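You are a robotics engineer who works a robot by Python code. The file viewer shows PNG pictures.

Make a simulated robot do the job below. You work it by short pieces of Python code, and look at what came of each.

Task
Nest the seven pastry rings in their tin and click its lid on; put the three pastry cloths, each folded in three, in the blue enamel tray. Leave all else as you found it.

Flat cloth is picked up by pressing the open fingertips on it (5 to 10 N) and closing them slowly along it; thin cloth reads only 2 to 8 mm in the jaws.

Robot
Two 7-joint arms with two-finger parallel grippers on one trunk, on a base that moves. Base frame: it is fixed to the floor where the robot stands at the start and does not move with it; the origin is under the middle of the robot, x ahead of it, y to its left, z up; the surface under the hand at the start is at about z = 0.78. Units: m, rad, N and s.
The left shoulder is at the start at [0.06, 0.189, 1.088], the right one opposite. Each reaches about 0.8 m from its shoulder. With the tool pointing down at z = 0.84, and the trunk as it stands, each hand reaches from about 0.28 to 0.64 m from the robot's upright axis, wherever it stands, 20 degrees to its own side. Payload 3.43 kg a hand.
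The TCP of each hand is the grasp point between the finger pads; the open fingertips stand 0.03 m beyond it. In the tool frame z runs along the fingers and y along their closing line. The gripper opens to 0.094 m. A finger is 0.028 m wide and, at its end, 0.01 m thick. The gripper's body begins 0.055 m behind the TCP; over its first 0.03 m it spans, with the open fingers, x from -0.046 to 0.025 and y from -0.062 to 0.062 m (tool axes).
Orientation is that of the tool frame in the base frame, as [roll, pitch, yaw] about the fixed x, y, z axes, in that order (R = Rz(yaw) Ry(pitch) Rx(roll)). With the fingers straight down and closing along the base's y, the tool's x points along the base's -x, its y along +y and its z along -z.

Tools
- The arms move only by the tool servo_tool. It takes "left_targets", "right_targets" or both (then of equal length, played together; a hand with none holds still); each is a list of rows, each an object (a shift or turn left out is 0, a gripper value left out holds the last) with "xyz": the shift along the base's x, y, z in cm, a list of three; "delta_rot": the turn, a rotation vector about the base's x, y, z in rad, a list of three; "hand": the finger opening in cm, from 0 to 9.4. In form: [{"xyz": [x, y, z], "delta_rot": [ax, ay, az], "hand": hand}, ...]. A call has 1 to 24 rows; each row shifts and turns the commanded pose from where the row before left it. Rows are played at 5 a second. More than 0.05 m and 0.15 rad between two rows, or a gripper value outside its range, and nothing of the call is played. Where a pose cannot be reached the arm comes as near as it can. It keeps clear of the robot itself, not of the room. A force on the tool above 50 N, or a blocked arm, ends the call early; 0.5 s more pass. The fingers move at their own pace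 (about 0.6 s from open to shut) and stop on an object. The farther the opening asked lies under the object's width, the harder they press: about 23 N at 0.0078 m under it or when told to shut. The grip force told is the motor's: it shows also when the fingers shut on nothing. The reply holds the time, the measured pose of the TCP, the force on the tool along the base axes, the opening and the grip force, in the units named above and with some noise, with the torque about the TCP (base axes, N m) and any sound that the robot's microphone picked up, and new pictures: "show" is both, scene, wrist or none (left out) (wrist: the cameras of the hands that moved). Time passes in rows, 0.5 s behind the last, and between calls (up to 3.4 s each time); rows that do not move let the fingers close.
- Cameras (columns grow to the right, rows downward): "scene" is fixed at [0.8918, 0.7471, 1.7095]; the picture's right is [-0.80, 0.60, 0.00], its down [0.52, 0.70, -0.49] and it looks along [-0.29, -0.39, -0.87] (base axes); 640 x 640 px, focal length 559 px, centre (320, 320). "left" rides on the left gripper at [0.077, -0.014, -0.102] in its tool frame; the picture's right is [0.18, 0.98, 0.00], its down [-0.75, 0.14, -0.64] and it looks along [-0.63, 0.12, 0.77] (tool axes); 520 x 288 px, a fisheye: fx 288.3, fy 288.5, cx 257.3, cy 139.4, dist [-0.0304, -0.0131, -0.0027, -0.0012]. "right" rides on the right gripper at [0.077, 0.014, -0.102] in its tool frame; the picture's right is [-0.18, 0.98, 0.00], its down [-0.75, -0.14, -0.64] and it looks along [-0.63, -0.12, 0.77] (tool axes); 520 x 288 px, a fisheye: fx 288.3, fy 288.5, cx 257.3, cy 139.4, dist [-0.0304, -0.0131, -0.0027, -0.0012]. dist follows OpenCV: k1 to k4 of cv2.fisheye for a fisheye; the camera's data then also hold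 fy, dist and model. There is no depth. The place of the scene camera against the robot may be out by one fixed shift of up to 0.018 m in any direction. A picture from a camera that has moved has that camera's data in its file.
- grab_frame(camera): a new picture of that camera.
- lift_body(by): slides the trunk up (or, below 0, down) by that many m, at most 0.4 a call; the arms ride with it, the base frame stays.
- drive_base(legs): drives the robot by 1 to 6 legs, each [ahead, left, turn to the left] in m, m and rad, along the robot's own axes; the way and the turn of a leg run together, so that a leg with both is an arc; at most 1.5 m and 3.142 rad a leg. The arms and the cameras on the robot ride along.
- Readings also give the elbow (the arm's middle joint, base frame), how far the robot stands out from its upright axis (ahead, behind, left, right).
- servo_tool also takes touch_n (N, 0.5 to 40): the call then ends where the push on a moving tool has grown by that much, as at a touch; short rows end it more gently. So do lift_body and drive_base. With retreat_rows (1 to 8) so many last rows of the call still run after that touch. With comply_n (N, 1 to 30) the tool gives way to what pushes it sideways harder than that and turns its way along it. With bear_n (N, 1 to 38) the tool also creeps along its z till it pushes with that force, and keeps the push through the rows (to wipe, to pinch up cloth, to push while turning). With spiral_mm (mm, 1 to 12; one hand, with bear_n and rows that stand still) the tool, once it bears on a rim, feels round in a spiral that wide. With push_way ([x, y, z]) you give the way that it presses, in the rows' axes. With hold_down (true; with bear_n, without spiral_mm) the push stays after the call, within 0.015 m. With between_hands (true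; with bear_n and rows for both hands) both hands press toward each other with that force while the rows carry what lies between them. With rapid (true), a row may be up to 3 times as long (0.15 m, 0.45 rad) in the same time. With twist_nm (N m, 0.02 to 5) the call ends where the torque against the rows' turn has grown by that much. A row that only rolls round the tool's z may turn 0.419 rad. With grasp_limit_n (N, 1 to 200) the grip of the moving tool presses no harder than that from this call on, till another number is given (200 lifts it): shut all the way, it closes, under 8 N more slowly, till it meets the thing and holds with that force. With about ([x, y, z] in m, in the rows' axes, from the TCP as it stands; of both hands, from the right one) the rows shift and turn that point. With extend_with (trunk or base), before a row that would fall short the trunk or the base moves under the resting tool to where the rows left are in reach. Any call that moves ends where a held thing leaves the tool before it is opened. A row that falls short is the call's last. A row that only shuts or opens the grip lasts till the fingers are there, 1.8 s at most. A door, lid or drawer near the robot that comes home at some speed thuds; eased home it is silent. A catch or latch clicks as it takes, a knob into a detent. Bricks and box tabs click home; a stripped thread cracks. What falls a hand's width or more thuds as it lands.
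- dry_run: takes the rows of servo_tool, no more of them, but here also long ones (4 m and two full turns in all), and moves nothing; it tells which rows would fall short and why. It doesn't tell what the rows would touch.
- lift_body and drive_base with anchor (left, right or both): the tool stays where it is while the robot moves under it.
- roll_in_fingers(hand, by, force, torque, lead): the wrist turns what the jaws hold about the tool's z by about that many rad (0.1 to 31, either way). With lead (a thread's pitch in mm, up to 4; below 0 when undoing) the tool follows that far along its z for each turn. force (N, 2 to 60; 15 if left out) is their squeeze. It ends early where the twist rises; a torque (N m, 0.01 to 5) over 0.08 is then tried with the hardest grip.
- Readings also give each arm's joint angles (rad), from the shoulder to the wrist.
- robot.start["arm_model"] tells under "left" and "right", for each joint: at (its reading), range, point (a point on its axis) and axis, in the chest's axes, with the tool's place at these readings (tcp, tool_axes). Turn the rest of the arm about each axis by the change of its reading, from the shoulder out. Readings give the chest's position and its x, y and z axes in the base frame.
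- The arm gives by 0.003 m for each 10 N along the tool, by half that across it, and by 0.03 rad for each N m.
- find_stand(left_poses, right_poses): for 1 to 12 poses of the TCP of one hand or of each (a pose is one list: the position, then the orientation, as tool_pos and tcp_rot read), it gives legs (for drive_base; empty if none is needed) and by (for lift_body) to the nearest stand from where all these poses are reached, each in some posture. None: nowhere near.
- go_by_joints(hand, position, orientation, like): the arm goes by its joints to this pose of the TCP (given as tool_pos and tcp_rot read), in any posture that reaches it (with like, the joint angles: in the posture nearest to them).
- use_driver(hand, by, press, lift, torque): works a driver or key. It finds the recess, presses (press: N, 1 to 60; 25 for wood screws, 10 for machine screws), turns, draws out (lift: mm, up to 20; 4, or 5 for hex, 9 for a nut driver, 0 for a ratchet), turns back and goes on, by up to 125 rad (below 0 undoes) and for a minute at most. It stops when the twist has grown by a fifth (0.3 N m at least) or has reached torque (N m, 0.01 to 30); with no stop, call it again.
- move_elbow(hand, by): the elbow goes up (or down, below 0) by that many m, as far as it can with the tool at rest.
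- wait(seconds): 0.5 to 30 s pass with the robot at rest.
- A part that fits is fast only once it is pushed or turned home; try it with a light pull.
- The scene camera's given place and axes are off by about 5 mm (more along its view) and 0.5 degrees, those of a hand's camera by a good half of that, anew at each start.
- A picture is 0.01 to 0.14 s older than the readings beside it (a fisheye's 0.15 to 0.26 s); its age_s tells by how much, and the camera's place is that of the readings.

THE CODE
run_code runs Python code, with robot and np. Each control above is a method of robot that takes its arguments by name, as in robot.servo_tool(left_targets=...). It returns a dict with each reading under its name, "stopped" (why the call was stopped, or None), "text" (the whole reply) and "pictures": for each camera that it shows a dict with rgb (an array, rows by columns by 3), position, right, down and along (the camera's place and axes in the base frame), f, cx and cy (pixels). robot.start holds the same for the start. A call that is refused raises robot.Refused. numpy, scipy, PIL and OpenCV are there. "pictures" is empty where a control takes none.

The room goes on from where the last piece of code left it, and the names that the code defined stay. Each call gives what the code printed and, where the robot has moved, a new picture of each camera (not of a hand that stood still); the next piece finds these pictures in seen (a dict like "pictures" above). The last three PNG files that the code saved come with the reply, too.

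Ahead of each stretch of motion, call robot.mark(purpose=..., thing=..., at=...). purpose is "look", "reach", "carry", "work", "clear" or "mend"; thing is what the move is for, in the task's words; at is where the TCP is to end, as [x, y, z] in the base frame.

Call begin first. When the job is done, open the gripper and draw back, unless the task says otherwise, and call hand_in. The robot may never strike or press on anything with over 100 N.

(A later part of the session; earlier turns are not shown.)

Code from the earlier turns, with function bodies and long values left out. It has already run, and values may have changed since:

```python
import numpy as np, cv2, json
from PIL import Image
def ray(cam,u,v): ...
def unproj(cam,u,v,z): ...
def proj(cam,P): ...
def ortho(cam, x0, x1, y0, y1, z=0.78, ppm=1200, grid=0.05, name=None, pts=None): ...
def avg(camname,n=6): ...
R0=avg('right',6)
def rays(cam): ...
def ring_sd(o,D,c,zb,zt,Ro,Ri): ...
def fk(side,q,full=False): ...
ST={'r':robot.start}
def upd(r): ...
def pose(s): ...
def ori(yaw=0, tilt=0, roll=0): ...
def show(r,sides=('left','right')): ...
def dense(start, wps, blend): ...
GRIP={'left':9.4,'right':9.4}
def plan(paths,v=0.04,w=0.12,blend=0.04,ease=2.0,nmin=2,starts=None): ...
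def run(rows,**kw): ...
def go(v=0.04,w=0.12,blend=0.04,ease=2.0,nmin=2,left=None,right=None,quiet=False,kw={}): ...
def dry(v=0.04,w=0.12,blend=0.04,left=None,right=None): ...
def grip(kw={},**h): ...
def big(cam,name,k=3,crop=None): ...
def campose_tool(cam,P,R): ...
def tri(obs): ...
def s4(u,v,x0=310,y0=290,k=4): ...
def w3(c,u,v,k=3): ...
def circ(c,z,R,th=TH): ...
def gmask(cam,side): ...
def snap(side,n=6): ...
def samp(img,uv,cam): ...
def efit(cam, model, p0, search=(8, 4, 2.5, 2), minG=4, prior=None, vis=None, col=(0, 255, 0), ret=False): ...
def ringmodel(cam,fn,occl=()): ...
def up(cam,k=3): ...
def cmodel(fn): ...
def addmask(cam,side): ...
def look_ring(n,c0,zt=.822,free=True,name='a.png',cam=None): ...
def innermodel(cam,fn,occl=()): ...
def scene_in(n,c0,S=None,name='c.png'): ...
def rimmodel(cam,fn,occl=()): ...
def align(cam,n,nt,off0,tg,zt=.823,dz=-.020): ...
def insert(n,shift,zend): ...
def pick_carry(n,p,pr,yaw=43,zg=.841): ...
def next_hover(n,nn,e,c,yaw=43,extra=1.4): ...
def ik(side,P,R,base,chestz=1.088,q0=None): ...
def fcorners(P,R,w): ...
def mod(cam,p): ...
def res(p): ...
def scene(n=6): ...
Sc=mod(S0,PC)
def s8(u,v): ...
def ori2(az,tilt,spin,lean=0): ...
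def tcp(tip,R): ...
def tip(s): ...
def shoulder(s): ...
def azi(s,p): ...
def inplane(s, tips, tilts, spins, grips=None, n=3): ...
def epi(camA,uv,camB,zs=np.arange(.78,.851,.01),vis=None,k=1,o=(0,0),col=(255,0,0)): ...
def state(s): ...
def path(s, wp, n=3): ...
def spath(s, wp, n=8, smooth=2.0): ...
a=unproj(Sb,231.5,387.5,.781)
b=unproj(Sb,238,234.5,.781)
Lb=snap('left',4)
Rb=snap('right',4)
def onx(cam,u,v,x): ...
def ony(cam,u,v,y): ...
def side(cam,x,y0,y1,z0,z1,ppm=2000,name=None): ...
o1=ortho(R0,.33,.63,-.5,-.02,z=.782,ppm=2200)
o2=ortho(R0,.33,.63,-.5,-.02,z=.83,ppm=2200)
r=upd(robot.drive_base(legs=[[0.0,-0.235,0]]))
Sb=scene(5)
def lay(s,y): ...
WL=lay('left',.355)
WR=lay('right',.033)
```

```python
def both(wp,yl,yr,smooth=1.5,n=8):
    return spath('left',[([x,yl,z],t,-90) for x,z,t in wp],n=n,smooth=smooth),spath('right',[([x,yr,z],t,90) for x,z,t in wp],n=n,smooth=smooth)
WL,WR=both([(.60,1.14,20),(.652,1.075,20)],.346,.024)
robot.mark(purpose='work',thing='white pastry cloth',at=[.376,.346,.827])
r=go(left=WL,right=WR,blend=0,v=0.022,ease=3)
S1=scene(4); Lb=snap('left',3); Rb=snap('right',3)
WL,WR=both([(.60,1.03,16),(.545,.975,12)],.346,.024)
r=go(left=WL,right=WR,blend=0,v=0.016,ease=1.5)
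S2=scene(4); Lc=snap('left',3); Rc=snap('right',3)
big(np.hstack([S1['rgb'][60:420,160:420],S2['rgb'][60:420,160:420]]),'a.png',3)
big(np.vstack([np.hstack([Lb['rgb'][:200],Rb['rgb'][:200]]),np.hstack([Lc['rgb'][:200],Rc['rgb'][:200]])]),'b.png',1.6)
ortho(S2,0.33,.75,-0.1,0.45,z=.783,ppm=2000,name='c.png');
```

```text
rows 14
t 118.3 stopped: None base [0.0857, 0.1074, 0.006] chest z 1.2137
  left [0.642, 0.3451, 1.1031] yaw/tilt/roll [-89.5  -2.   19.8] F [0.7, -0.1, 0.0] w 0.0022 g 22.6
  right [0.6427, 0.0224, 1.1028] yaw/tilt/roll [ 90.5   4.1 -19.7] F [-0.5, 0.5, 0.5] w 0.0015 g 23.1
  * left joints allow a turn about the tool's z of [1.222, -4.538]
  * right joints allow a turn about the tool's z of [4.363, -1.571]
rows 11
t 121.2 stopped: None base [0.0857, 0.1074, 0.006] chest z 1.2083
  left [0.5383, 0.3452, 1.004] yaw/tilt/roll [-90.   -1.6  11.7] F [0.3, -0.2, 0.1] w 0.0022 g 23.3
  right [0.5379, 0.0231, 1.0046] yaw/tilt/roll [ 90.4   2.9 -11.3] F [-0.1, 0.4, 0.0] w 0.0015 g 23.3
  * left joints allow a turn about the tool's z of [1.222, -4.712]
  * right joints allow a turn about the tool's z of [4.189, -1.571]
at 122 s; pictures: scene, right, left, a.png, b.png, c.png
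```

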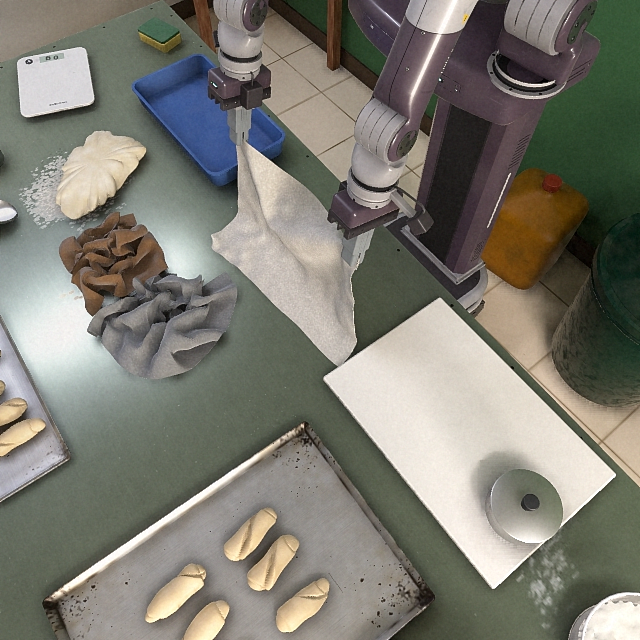

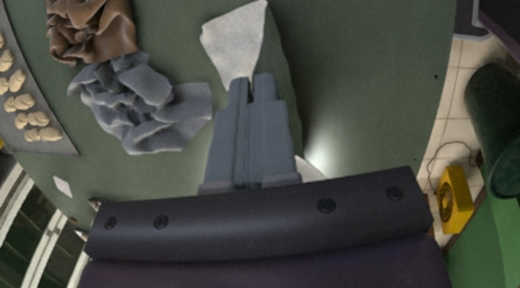

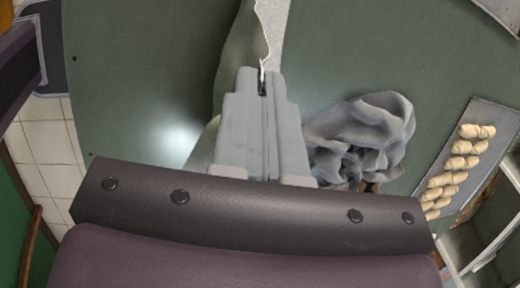

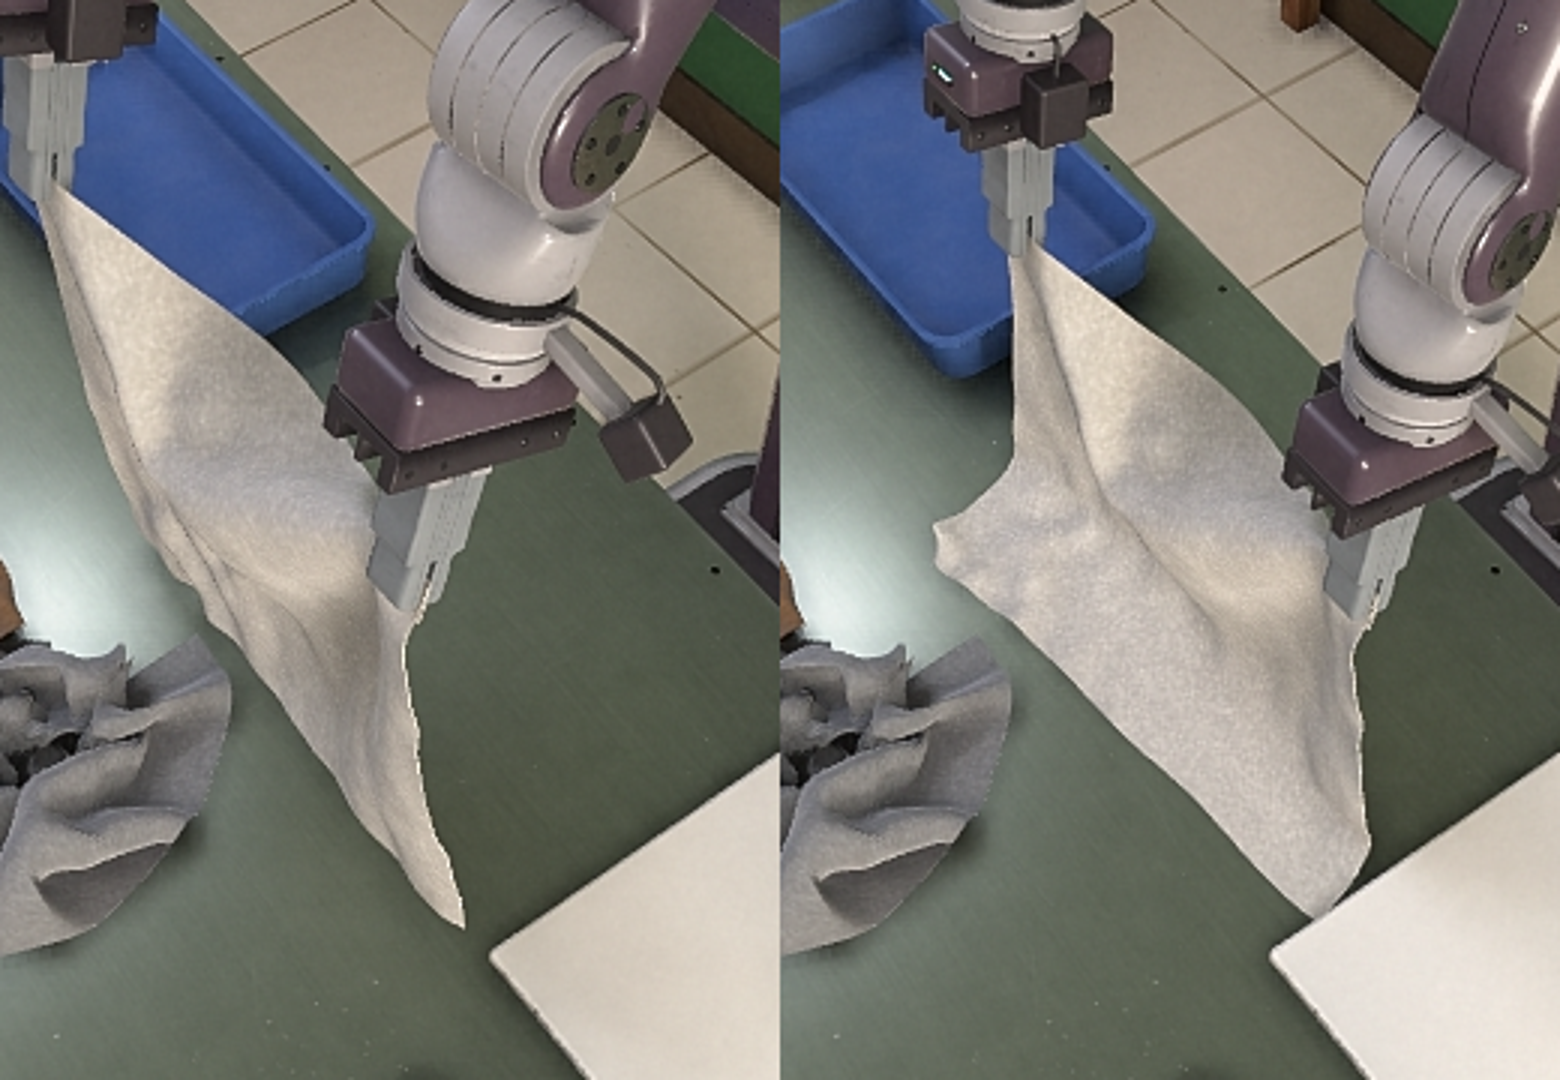

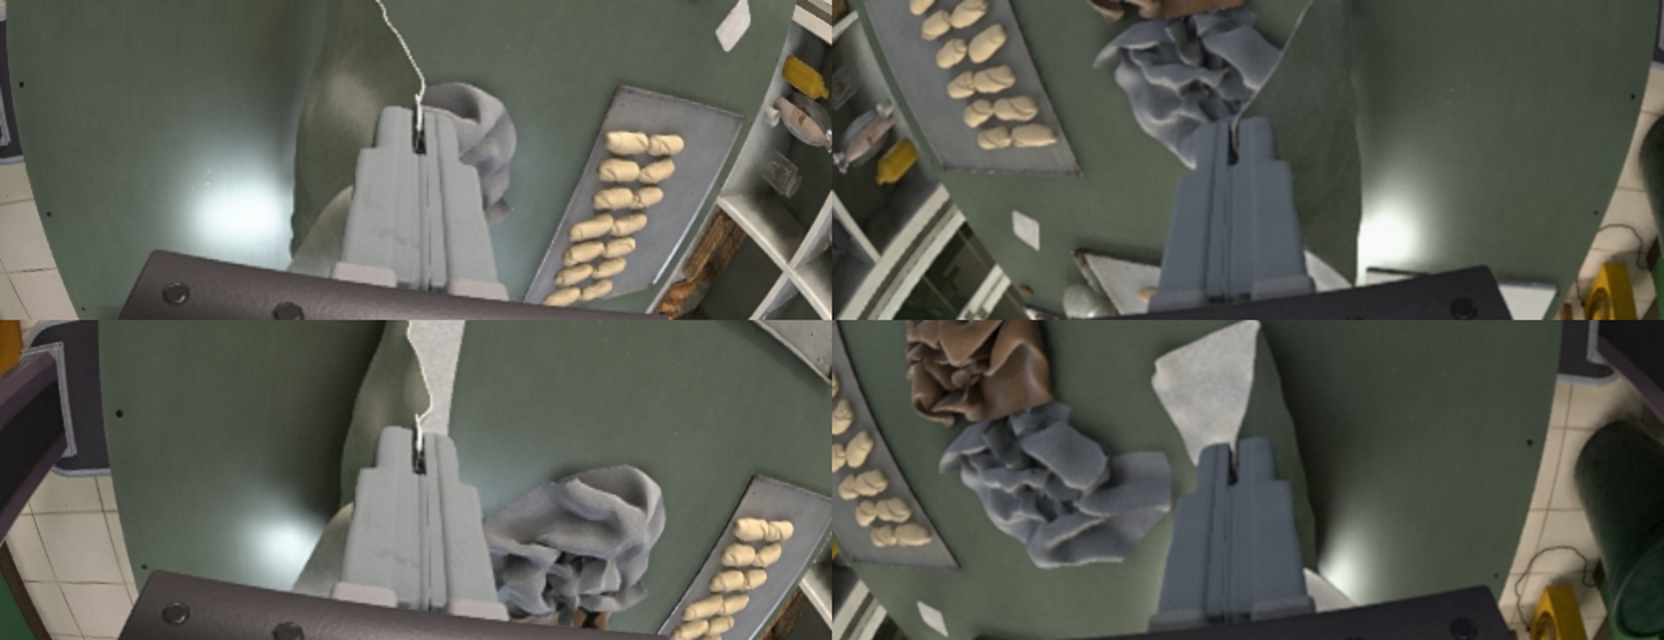

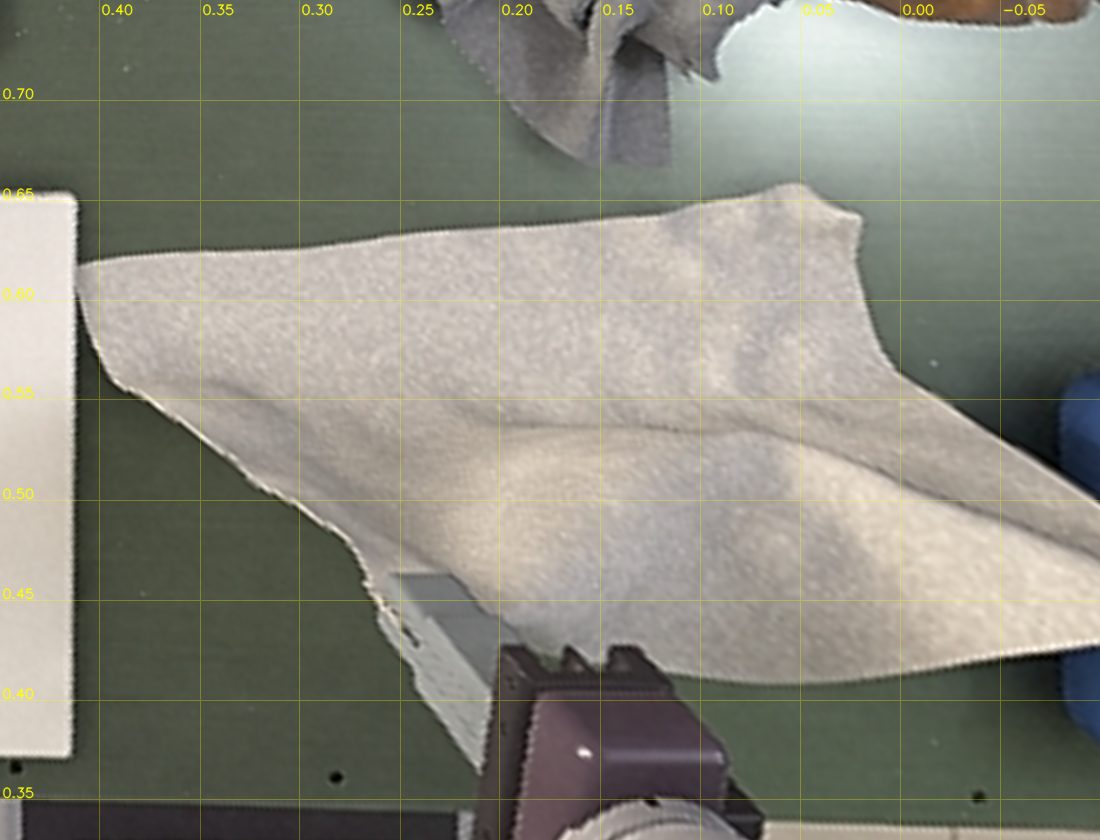

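```python
WL=spath('left',[([.485,.368,.915],7,-90),([.425,.380,.855],3,-90),([.368,.383,.797],0,-90)],smooth=1.5)
WR=spath('right',[([.485,.028,.915],7,90),([.425,.031,.855],3,90),([.370,.031,.797],0,90)],smooth=1.5)
dry(left=WL,right=WR,blend=0)
r=go(left=WL,right=WR,blend=0,v=0.02,ease=2)
S2=scene(5); Lc=snap('left',3); Rc=snap('right',3)
big(np.vstack([Lc['rgb'][:200],Rc['rgb'][:200]]),'b.png',2.5)
ortho(S2,0.30,.75,-0.1,0.45,z=.783,ppm=2400,name='c.png');
```

```text
N 9 every row is in reach
rows 15
t 124.9 stopped: None base [0.0857, 0.1074, 0.006] chest z 1.2094
  left [0.3684, 0.3827, 0.8272] yaw/tilt/roll [-90.2  -0.    0.4] F [0.2, -0.1, 0.4] w 0.0022 g 23.0
  right [0.3704, 0.0306, 0.8273] yaw/tilt/roll [90.1  0.5 -0.2] F [-0.4, 0.1, 0.3] w 0.0015 g 23.3
  * left joints allow a turn about the tool's z of [1.047, -4.887]
  * right joints allow a turn about the tool's z of [6.283, -4.712]
at 125 s; pictures: scene, right, left, b.png, c.png
```

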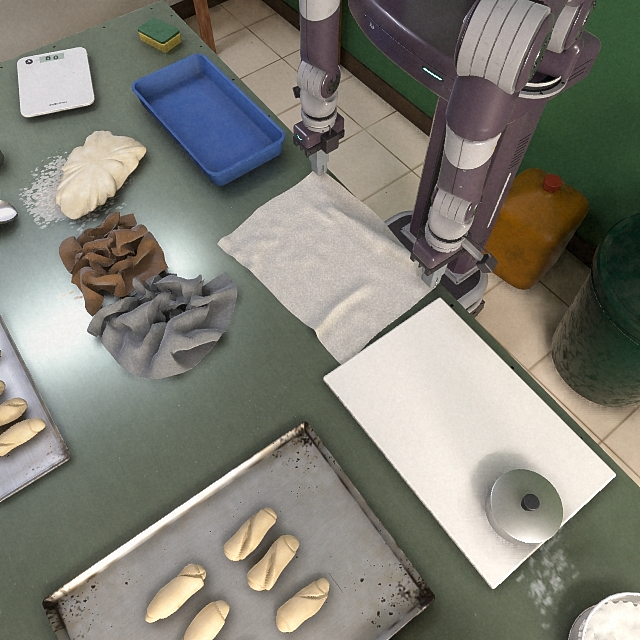

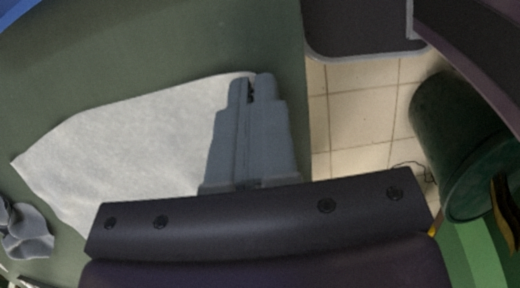

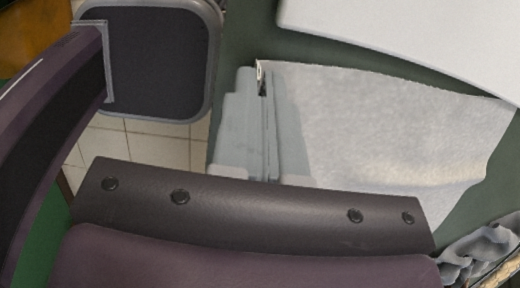

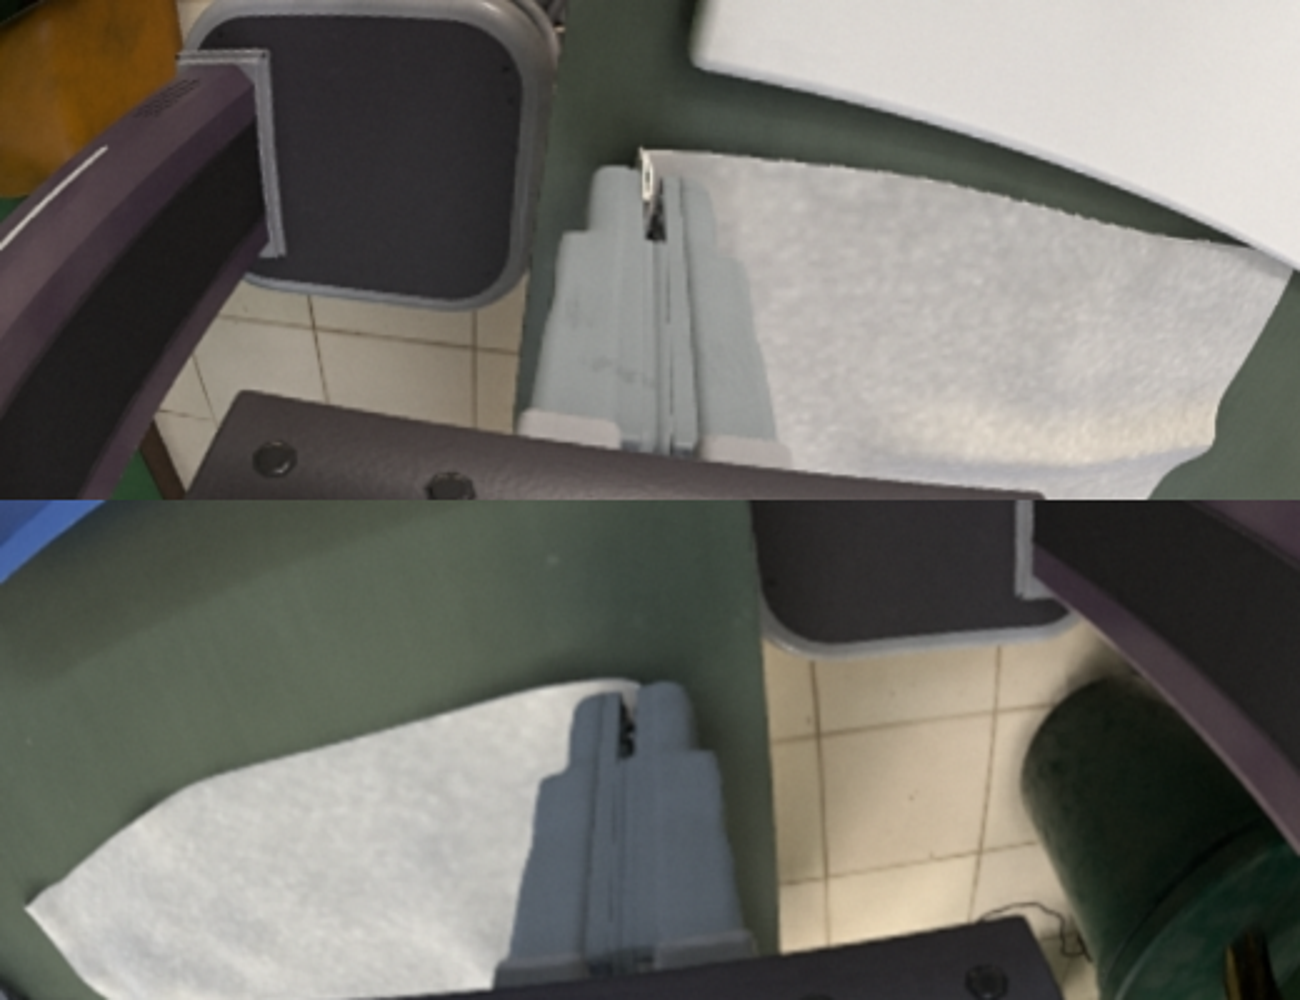

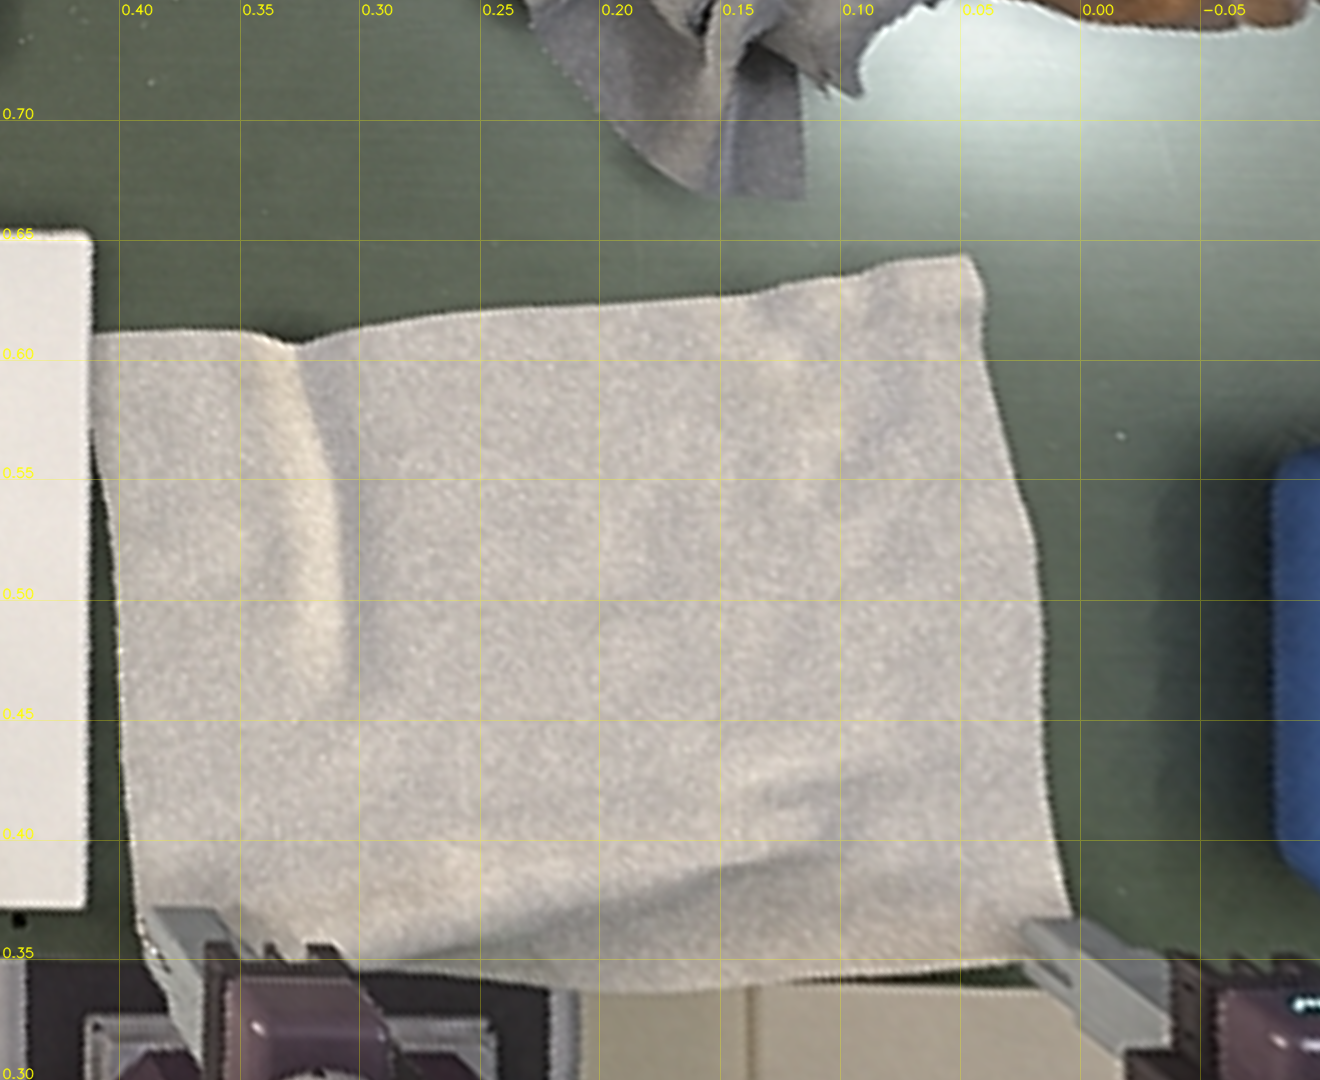

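```python
print('base front',unproj(Lc,552/2.5,120/2.5,.2).round(3),unproj(Lc,552/2.5,120/2.5,.15).round(3))
robot.mark(purpose='clear',thing='white pastry cloth',at=[.368,.383,.827])
r=grip(left=2.4,right=2.4)
WL=spath('left',[([.37,.38,.85],0,-95,3),([.50,.22,.88],3,-135,4.2),([.62,.065,.845],8,-178,4.2)],smooth=2)
WR=spath('right',[([.37,.031,.825],0,85,3),([.37,.031,.84],0,45,4.2),([.37,.031,.835],0,0,4.2)],smooth=2)
dry(left=WL,right=WR,blend=0)
robot.mark(purpose='reach',thing='white pastry cloth',at=WL[-1][0].tolist())
r=go(left=WL,right=WR,blend=0,v=0.035,w=.14,ease=2)
S2=scene(5); Lc=snap('left',5); Rc=snap('right',5)
big(np.vstack([Lc['rgb'][:200],Rc['rgb'][:200]]),'b.png',3)
ortho(S2,0.30,.75,-0.1,0.45,z=.783,ppm=2400,name='c.png');
```

```text
base front [0.315 0.158 0.2  ] [0.312 0.137 0.15 ]
t 125.4 stopped: None base [0.0857, 0.1074, 0.006] chest z 1.2094
  left [0.3678, 0.3833, 0.8272] yaw/tilt/roll [-90.1  -0.    0.4] F [0.3, 0.0, 0.3] w 0.0242 g 0.1
  right [0.3706, 0.0304, 0.8277] yaw/tilt/roll [90.1  0.5 -0.1] F [-0.3, 0.1, 0.4] w 0.0236 g 0.0
  * left_mean force [0.21, 0.07, 0.32]
  * right_mean force [-0.33, 0.09, 0.5]
  * left joints allow a turn about the tool's z of [1.047, -4.887]
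  * right joints allow a turn about the tool's z of [6.283, -4.712]
N 16 every row is in reach
rows 15
t 128.9 stopped: None base [0.0857, 0.1074, 0.006] chest z 1.2095
  left [0.6163, 0.0656, 0.8752] yaw/tilt/roll [-177.5   -7.1    3.5] F [0.2, 0.0, 0.4] w 0.0422 g 0.1
  right [0.3704, 0.0306, 0.865] yaw/tilt/roll [ 0.1 -0.2 -0.3] F [-0.7, 0.7, 0.5] w 0.0415 g 0.1
  * left joints allow a turn about the tool's z of [0.349, -5.585]
  * right joints allow a turn about the tool's z of [5.236, -6.283]
at 129 s; pictures: scene, right, left, b.png, c.png
```

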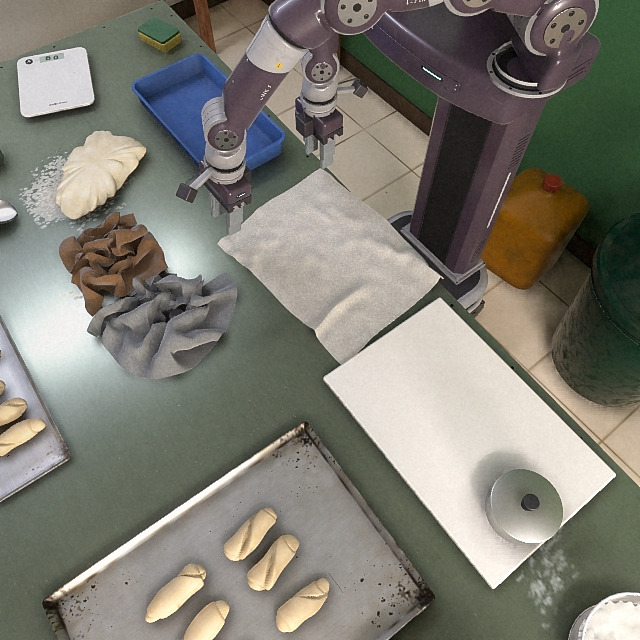

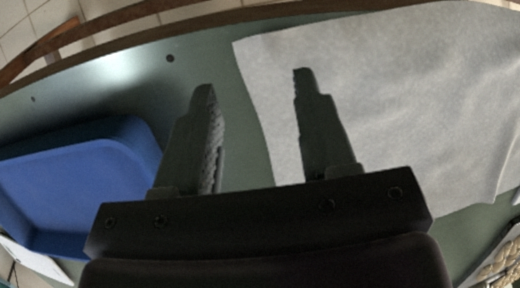

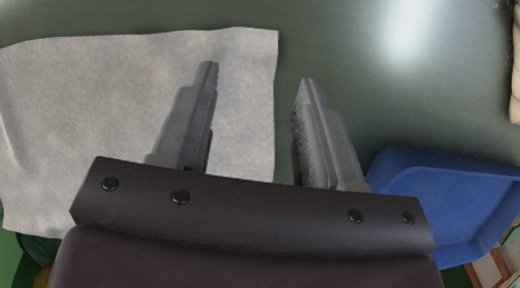

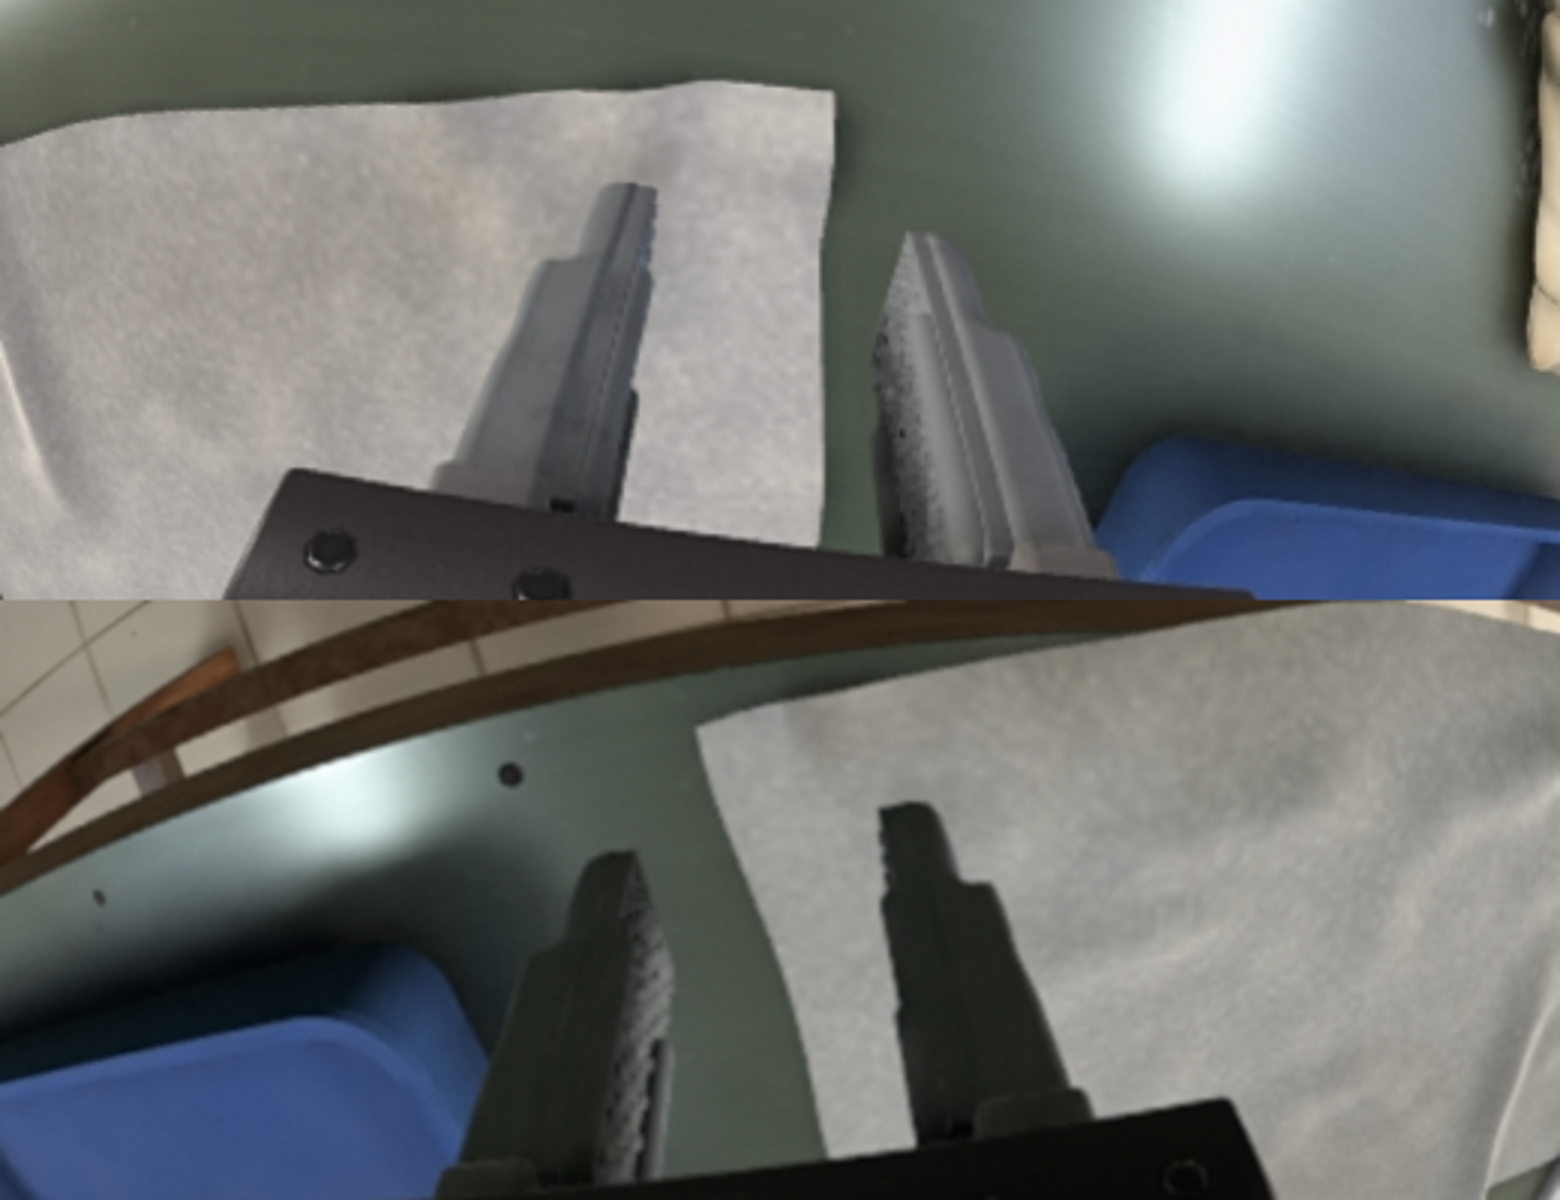

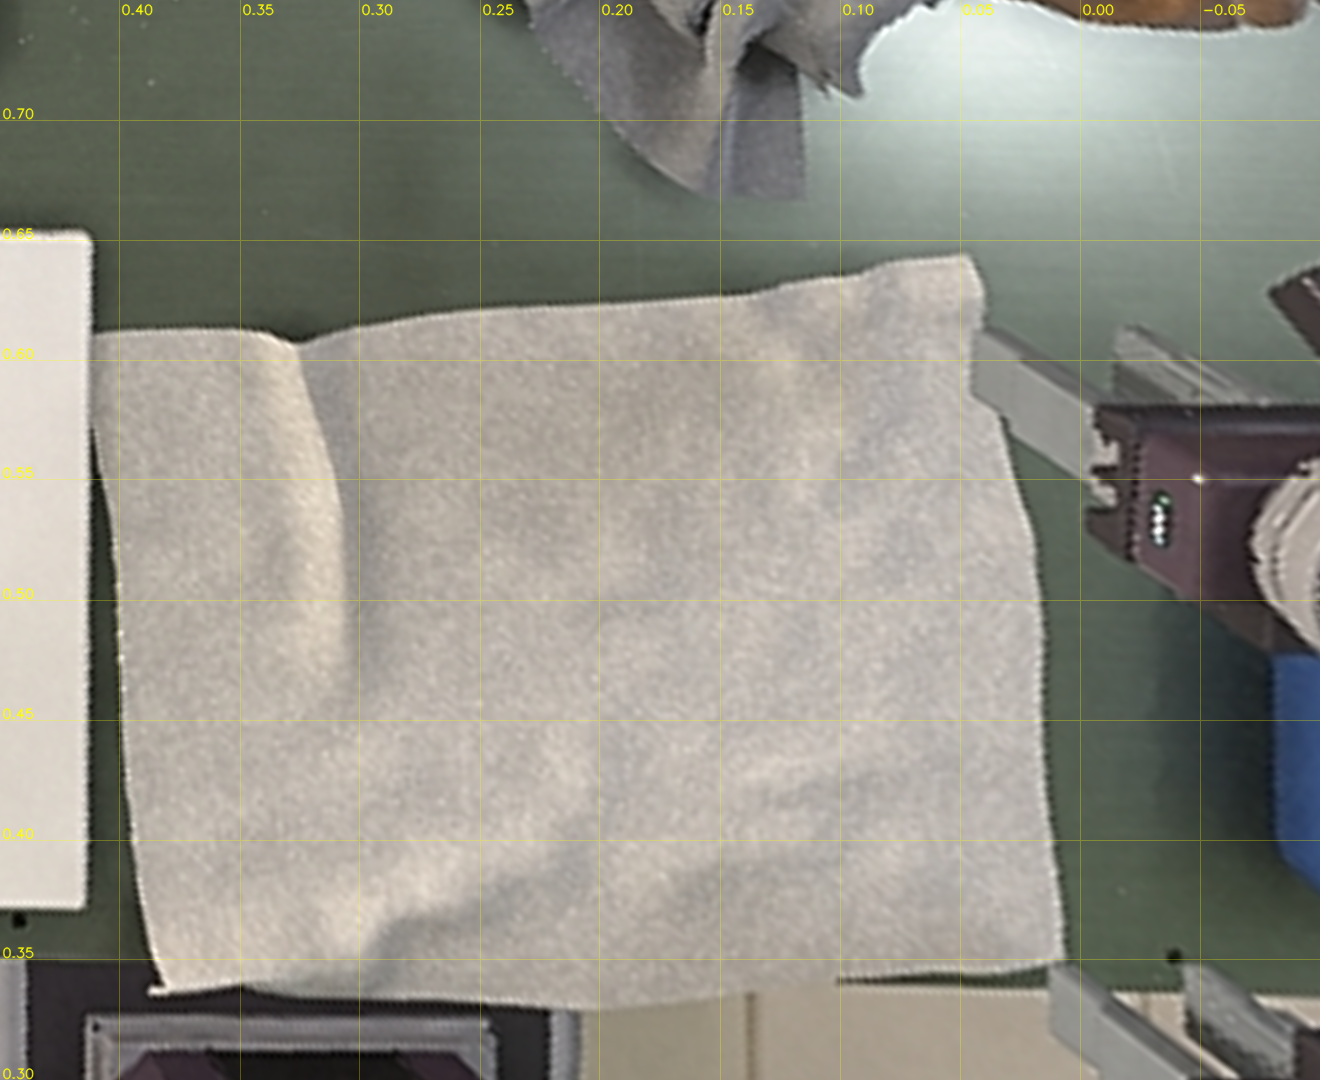

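```python
for n,c,pts in (('L',Lc,[(835,91),(832,180),(821,250),(824,450),(715,80)]),('R',Rc,[(695,128),(730,240),(770,340),(825,550),(830,92)])):
    print(n,[unproj(c,u/3-.5,v/3-.5,.783).round(4)[:2].tolist() for u,v in pts])
print(ST['r']['left_joint angles'],ST['r']['right_joint angles'])
for t in (0,4,8):
    Rg=ori2(-5,t,-180); dry(left=[(tcp([.628,.062,.78],Rg),Rg)])
```

```text
L [[0.6461, 0.0493], [0.624, 0.0445], [0.6052, 0.0427], [0.5451, 0.0266], [0.6431, 0.0775]]
R [[0.3561, 0.0148], [0.3859, 0.0165], [0.4162, 0.0206], [0.4986, 0.0229], [0.3531, 0.0458]]
[-0.457, 1.093, 0.328, 1.065, -0.009, 0.517, -2.646] [-0.473, 0.374, 1.082, 1.695, 0.977, -0.005, -0.499]
N 4 every row is in reach
N 4 every row is in reach
N 4 every row is in reach
at 129 s; pictures: scene
```

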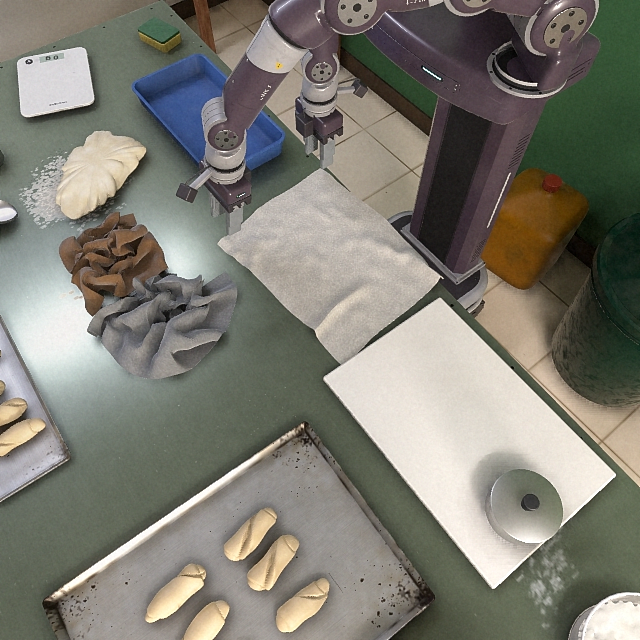

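```python
RL=ori(-172); RR=ori(5)
gl=tcp([.6295,.068,.789],RL); gr=tcp([.3695,.038,.789],RR)
robot.mark(purpose='reach',thing='white pastry cloth',at=gl.tolist())
r=go(left=[(gl+[0,0,.02],RL,3.8),(gl,)],right=[(gr+[0,0,.02],RR,3.8),(gr,)],v=.018,blend=.01,ease=1.5)
def press(sides,n=4,f=7):
    r=run({s:[{} for _ in range(n)] for s in sides},bear_n=f); show(r,sides); return r
def closing(sides,f=7,n=6):
    r=run({s:[{'hand':round(float(x),2)} for x in np.linspace(GRIP[s],0,n+1)[1:]]+[{}] for s in sides},bear_n=f); show(r,sides); return r
r=press(('left','right'))
Lc=snap('left',3); Rc=snap('right',3)
if min(r['left_ft_force'][2],r['right_ft_force'][2])>3.5:
    r=closing(('left','right'))
Ld=snap('left',3); Rd=snap('right',3)
big(np.vstack([np.hstack([a['rgb'][:170,150:370] for a in (Lc,Rc)]),np.hstack([a['rgb'][:170,150:370] for a in (Ld,Rd)])]),'b.png',3.6)
```

```text
rows 5
t 131.0 stopped: None base [0.0857, 0.1074, 0.006] chest z 1.2095
  left [0.6299, 0.0677, 0.8187] yaw/tilt/roll [-172.4    0.2    0.2] F [0.4, 0.2, 0.4] w 0.0394 g 0.1
  right [0.3692, 0.0388, 0.8181] yaw/tilt/roll [ 4.8 -0.1  0.1] F [-0.1, 0.2, 0.5] w 0.0387 g 0.0
  * left joints allow a turn about the tool's z of [0.349, -5.585]
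  * right joints allow a turn about the tool's z of [5.411, -6.283]
t 132.6 stopped: None base [0.0857, 0.1074, 0.006] chest z 1.2094
  left [0.6308, 0.0673, 0.81] yaw/tilt/roll [-1.724e+02  1.000e-01  2.000e-01] F [-0.3, -0.2, 6.1] w 0.0372 g 0.1
  right [0.3699, 0.0394, 0.8135] yaw/tilt/roll [4.8 0.1 0.2] F [0.0, 0.6, 8.9] w 0.0378 g 0.1
  * left_mean force [0.14, -0.07, 2.63]
  * right_mean force [-0.03, 0.26, 4.61]
  * left joints allow a turn about the tool's z of [0.349, -5.585]
  * right joints allow a turn about the tool's z of [5.411, -6.283]
t 140.0 stopped: None base [0.0857, 0.1074, 0.006] chest z 1.2094
  left [0.6304, 0.0676, 0.8101] yaw/tilt/roll [-172.3   -0.     0.3] F [0.1, -1.2, 6.8] w 0.0 g 11.3
  right [0.3701, 0.0396, 0.8135] yaw/tilt/roll [4.8 0.2 0.3] F [1.0, 0.4, 8.3] w 0.0019 g 18.7
  * left_mean force [-0.26, -0.55, 6.92]
  * right_mean force [0.49, 0.24, 6.93]
  * left joints allow a turn about the tool's z of [0.349, -5.585]
  * right joints allow a turn about the tool's z of [5.411, -6.283]
at 140 s; pictures: scene, right, left, b.png
```

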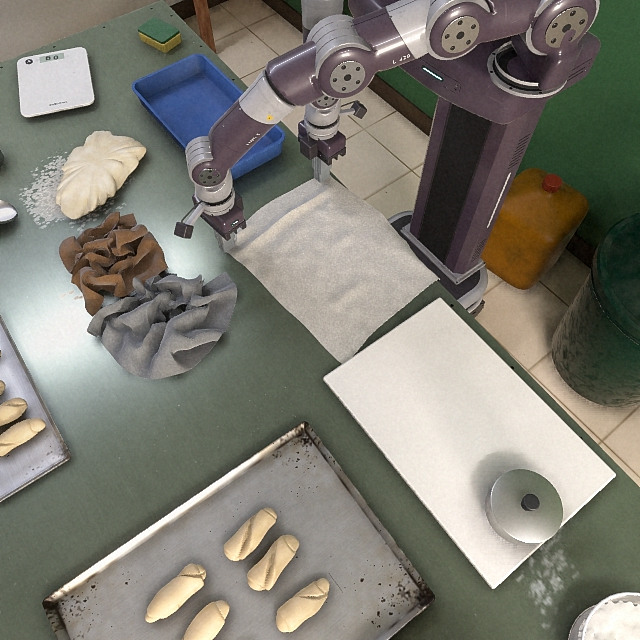

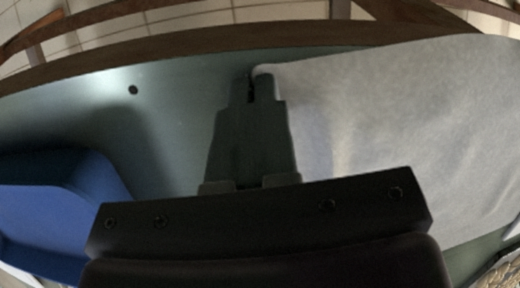

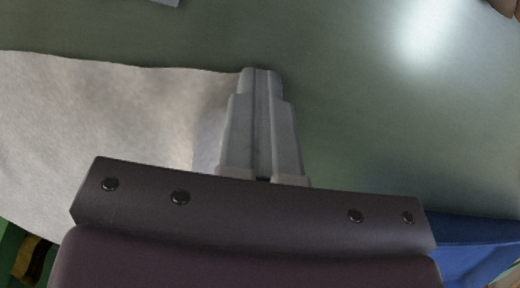

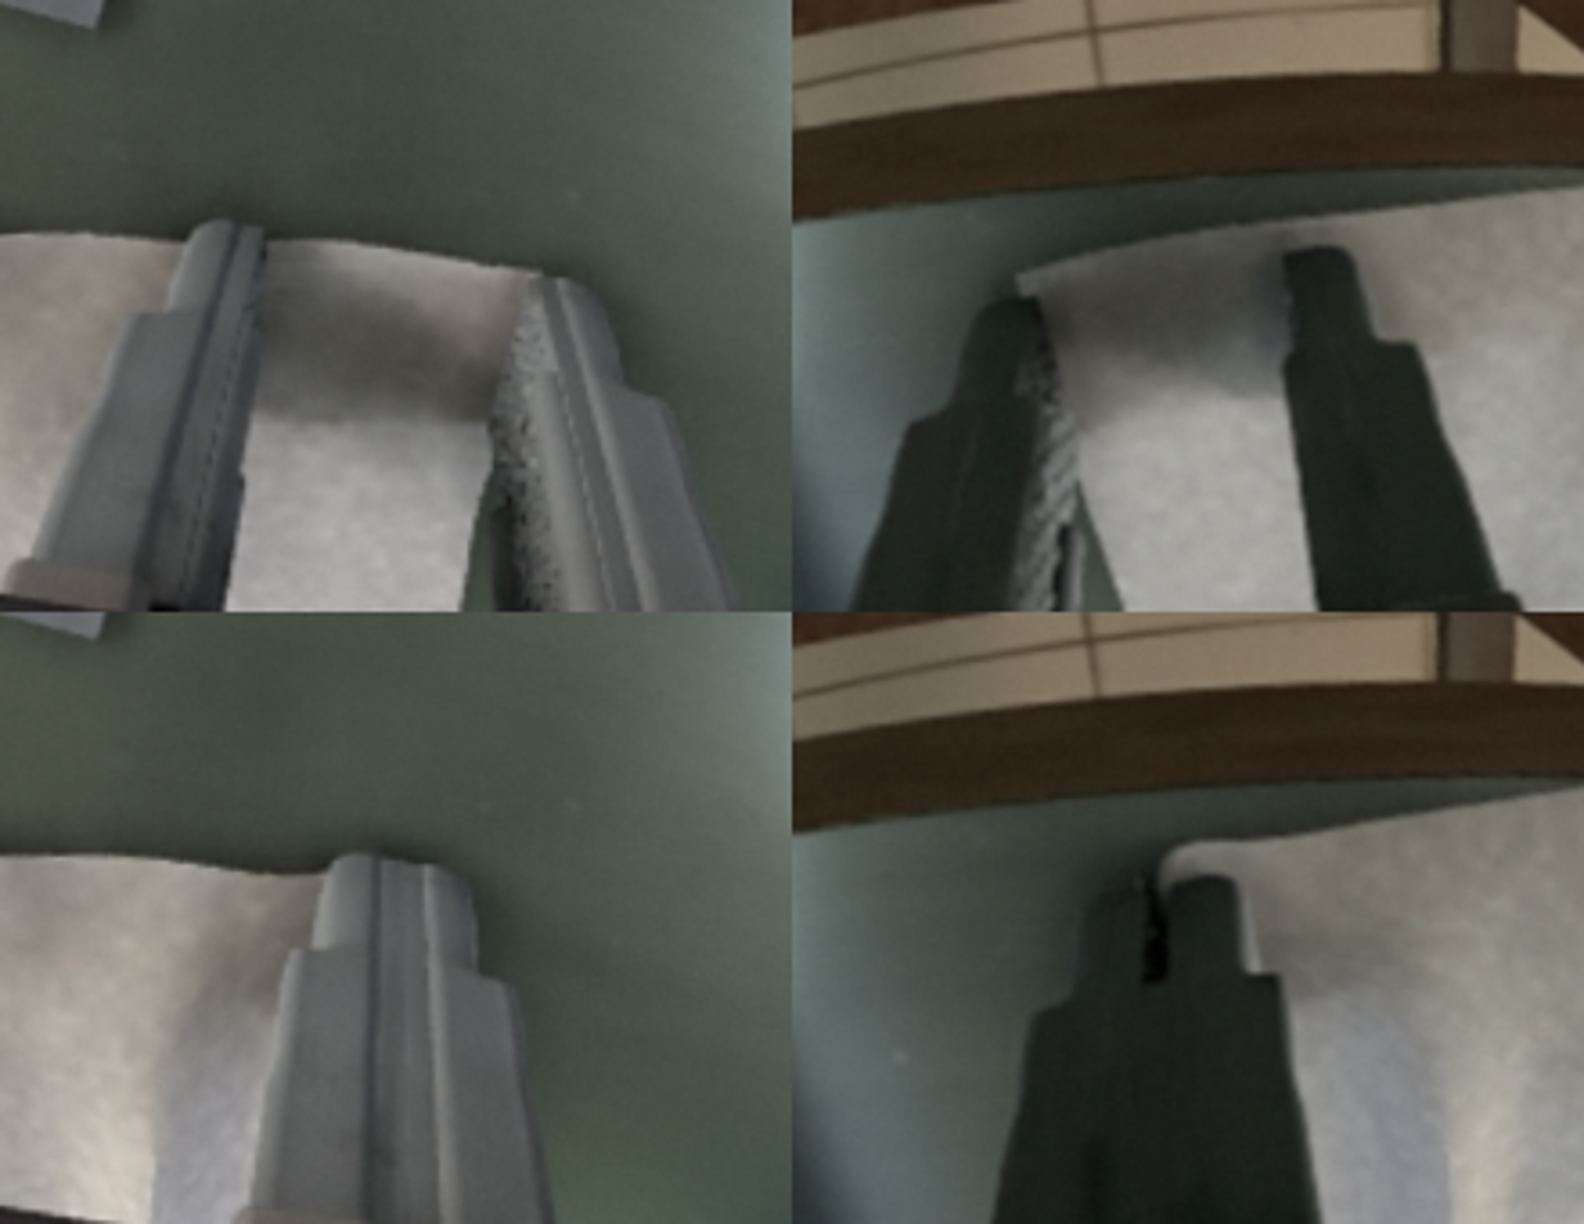

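```python
Ld=snap('left',12); Rd=snap('right',12); S2=scene(8)
def gam(a,g=.6): return (255*(a/255.)**g).astype(np.uint8)
big(np.hstack([gam(a['rgb'][45:125,210:310]) for a in (Ld,Rd)]),'a.png',8)
big(S2,'b.png',10,(205,150,345,270))
```

```text
at 140 s; pictures: a.png, b.png
```

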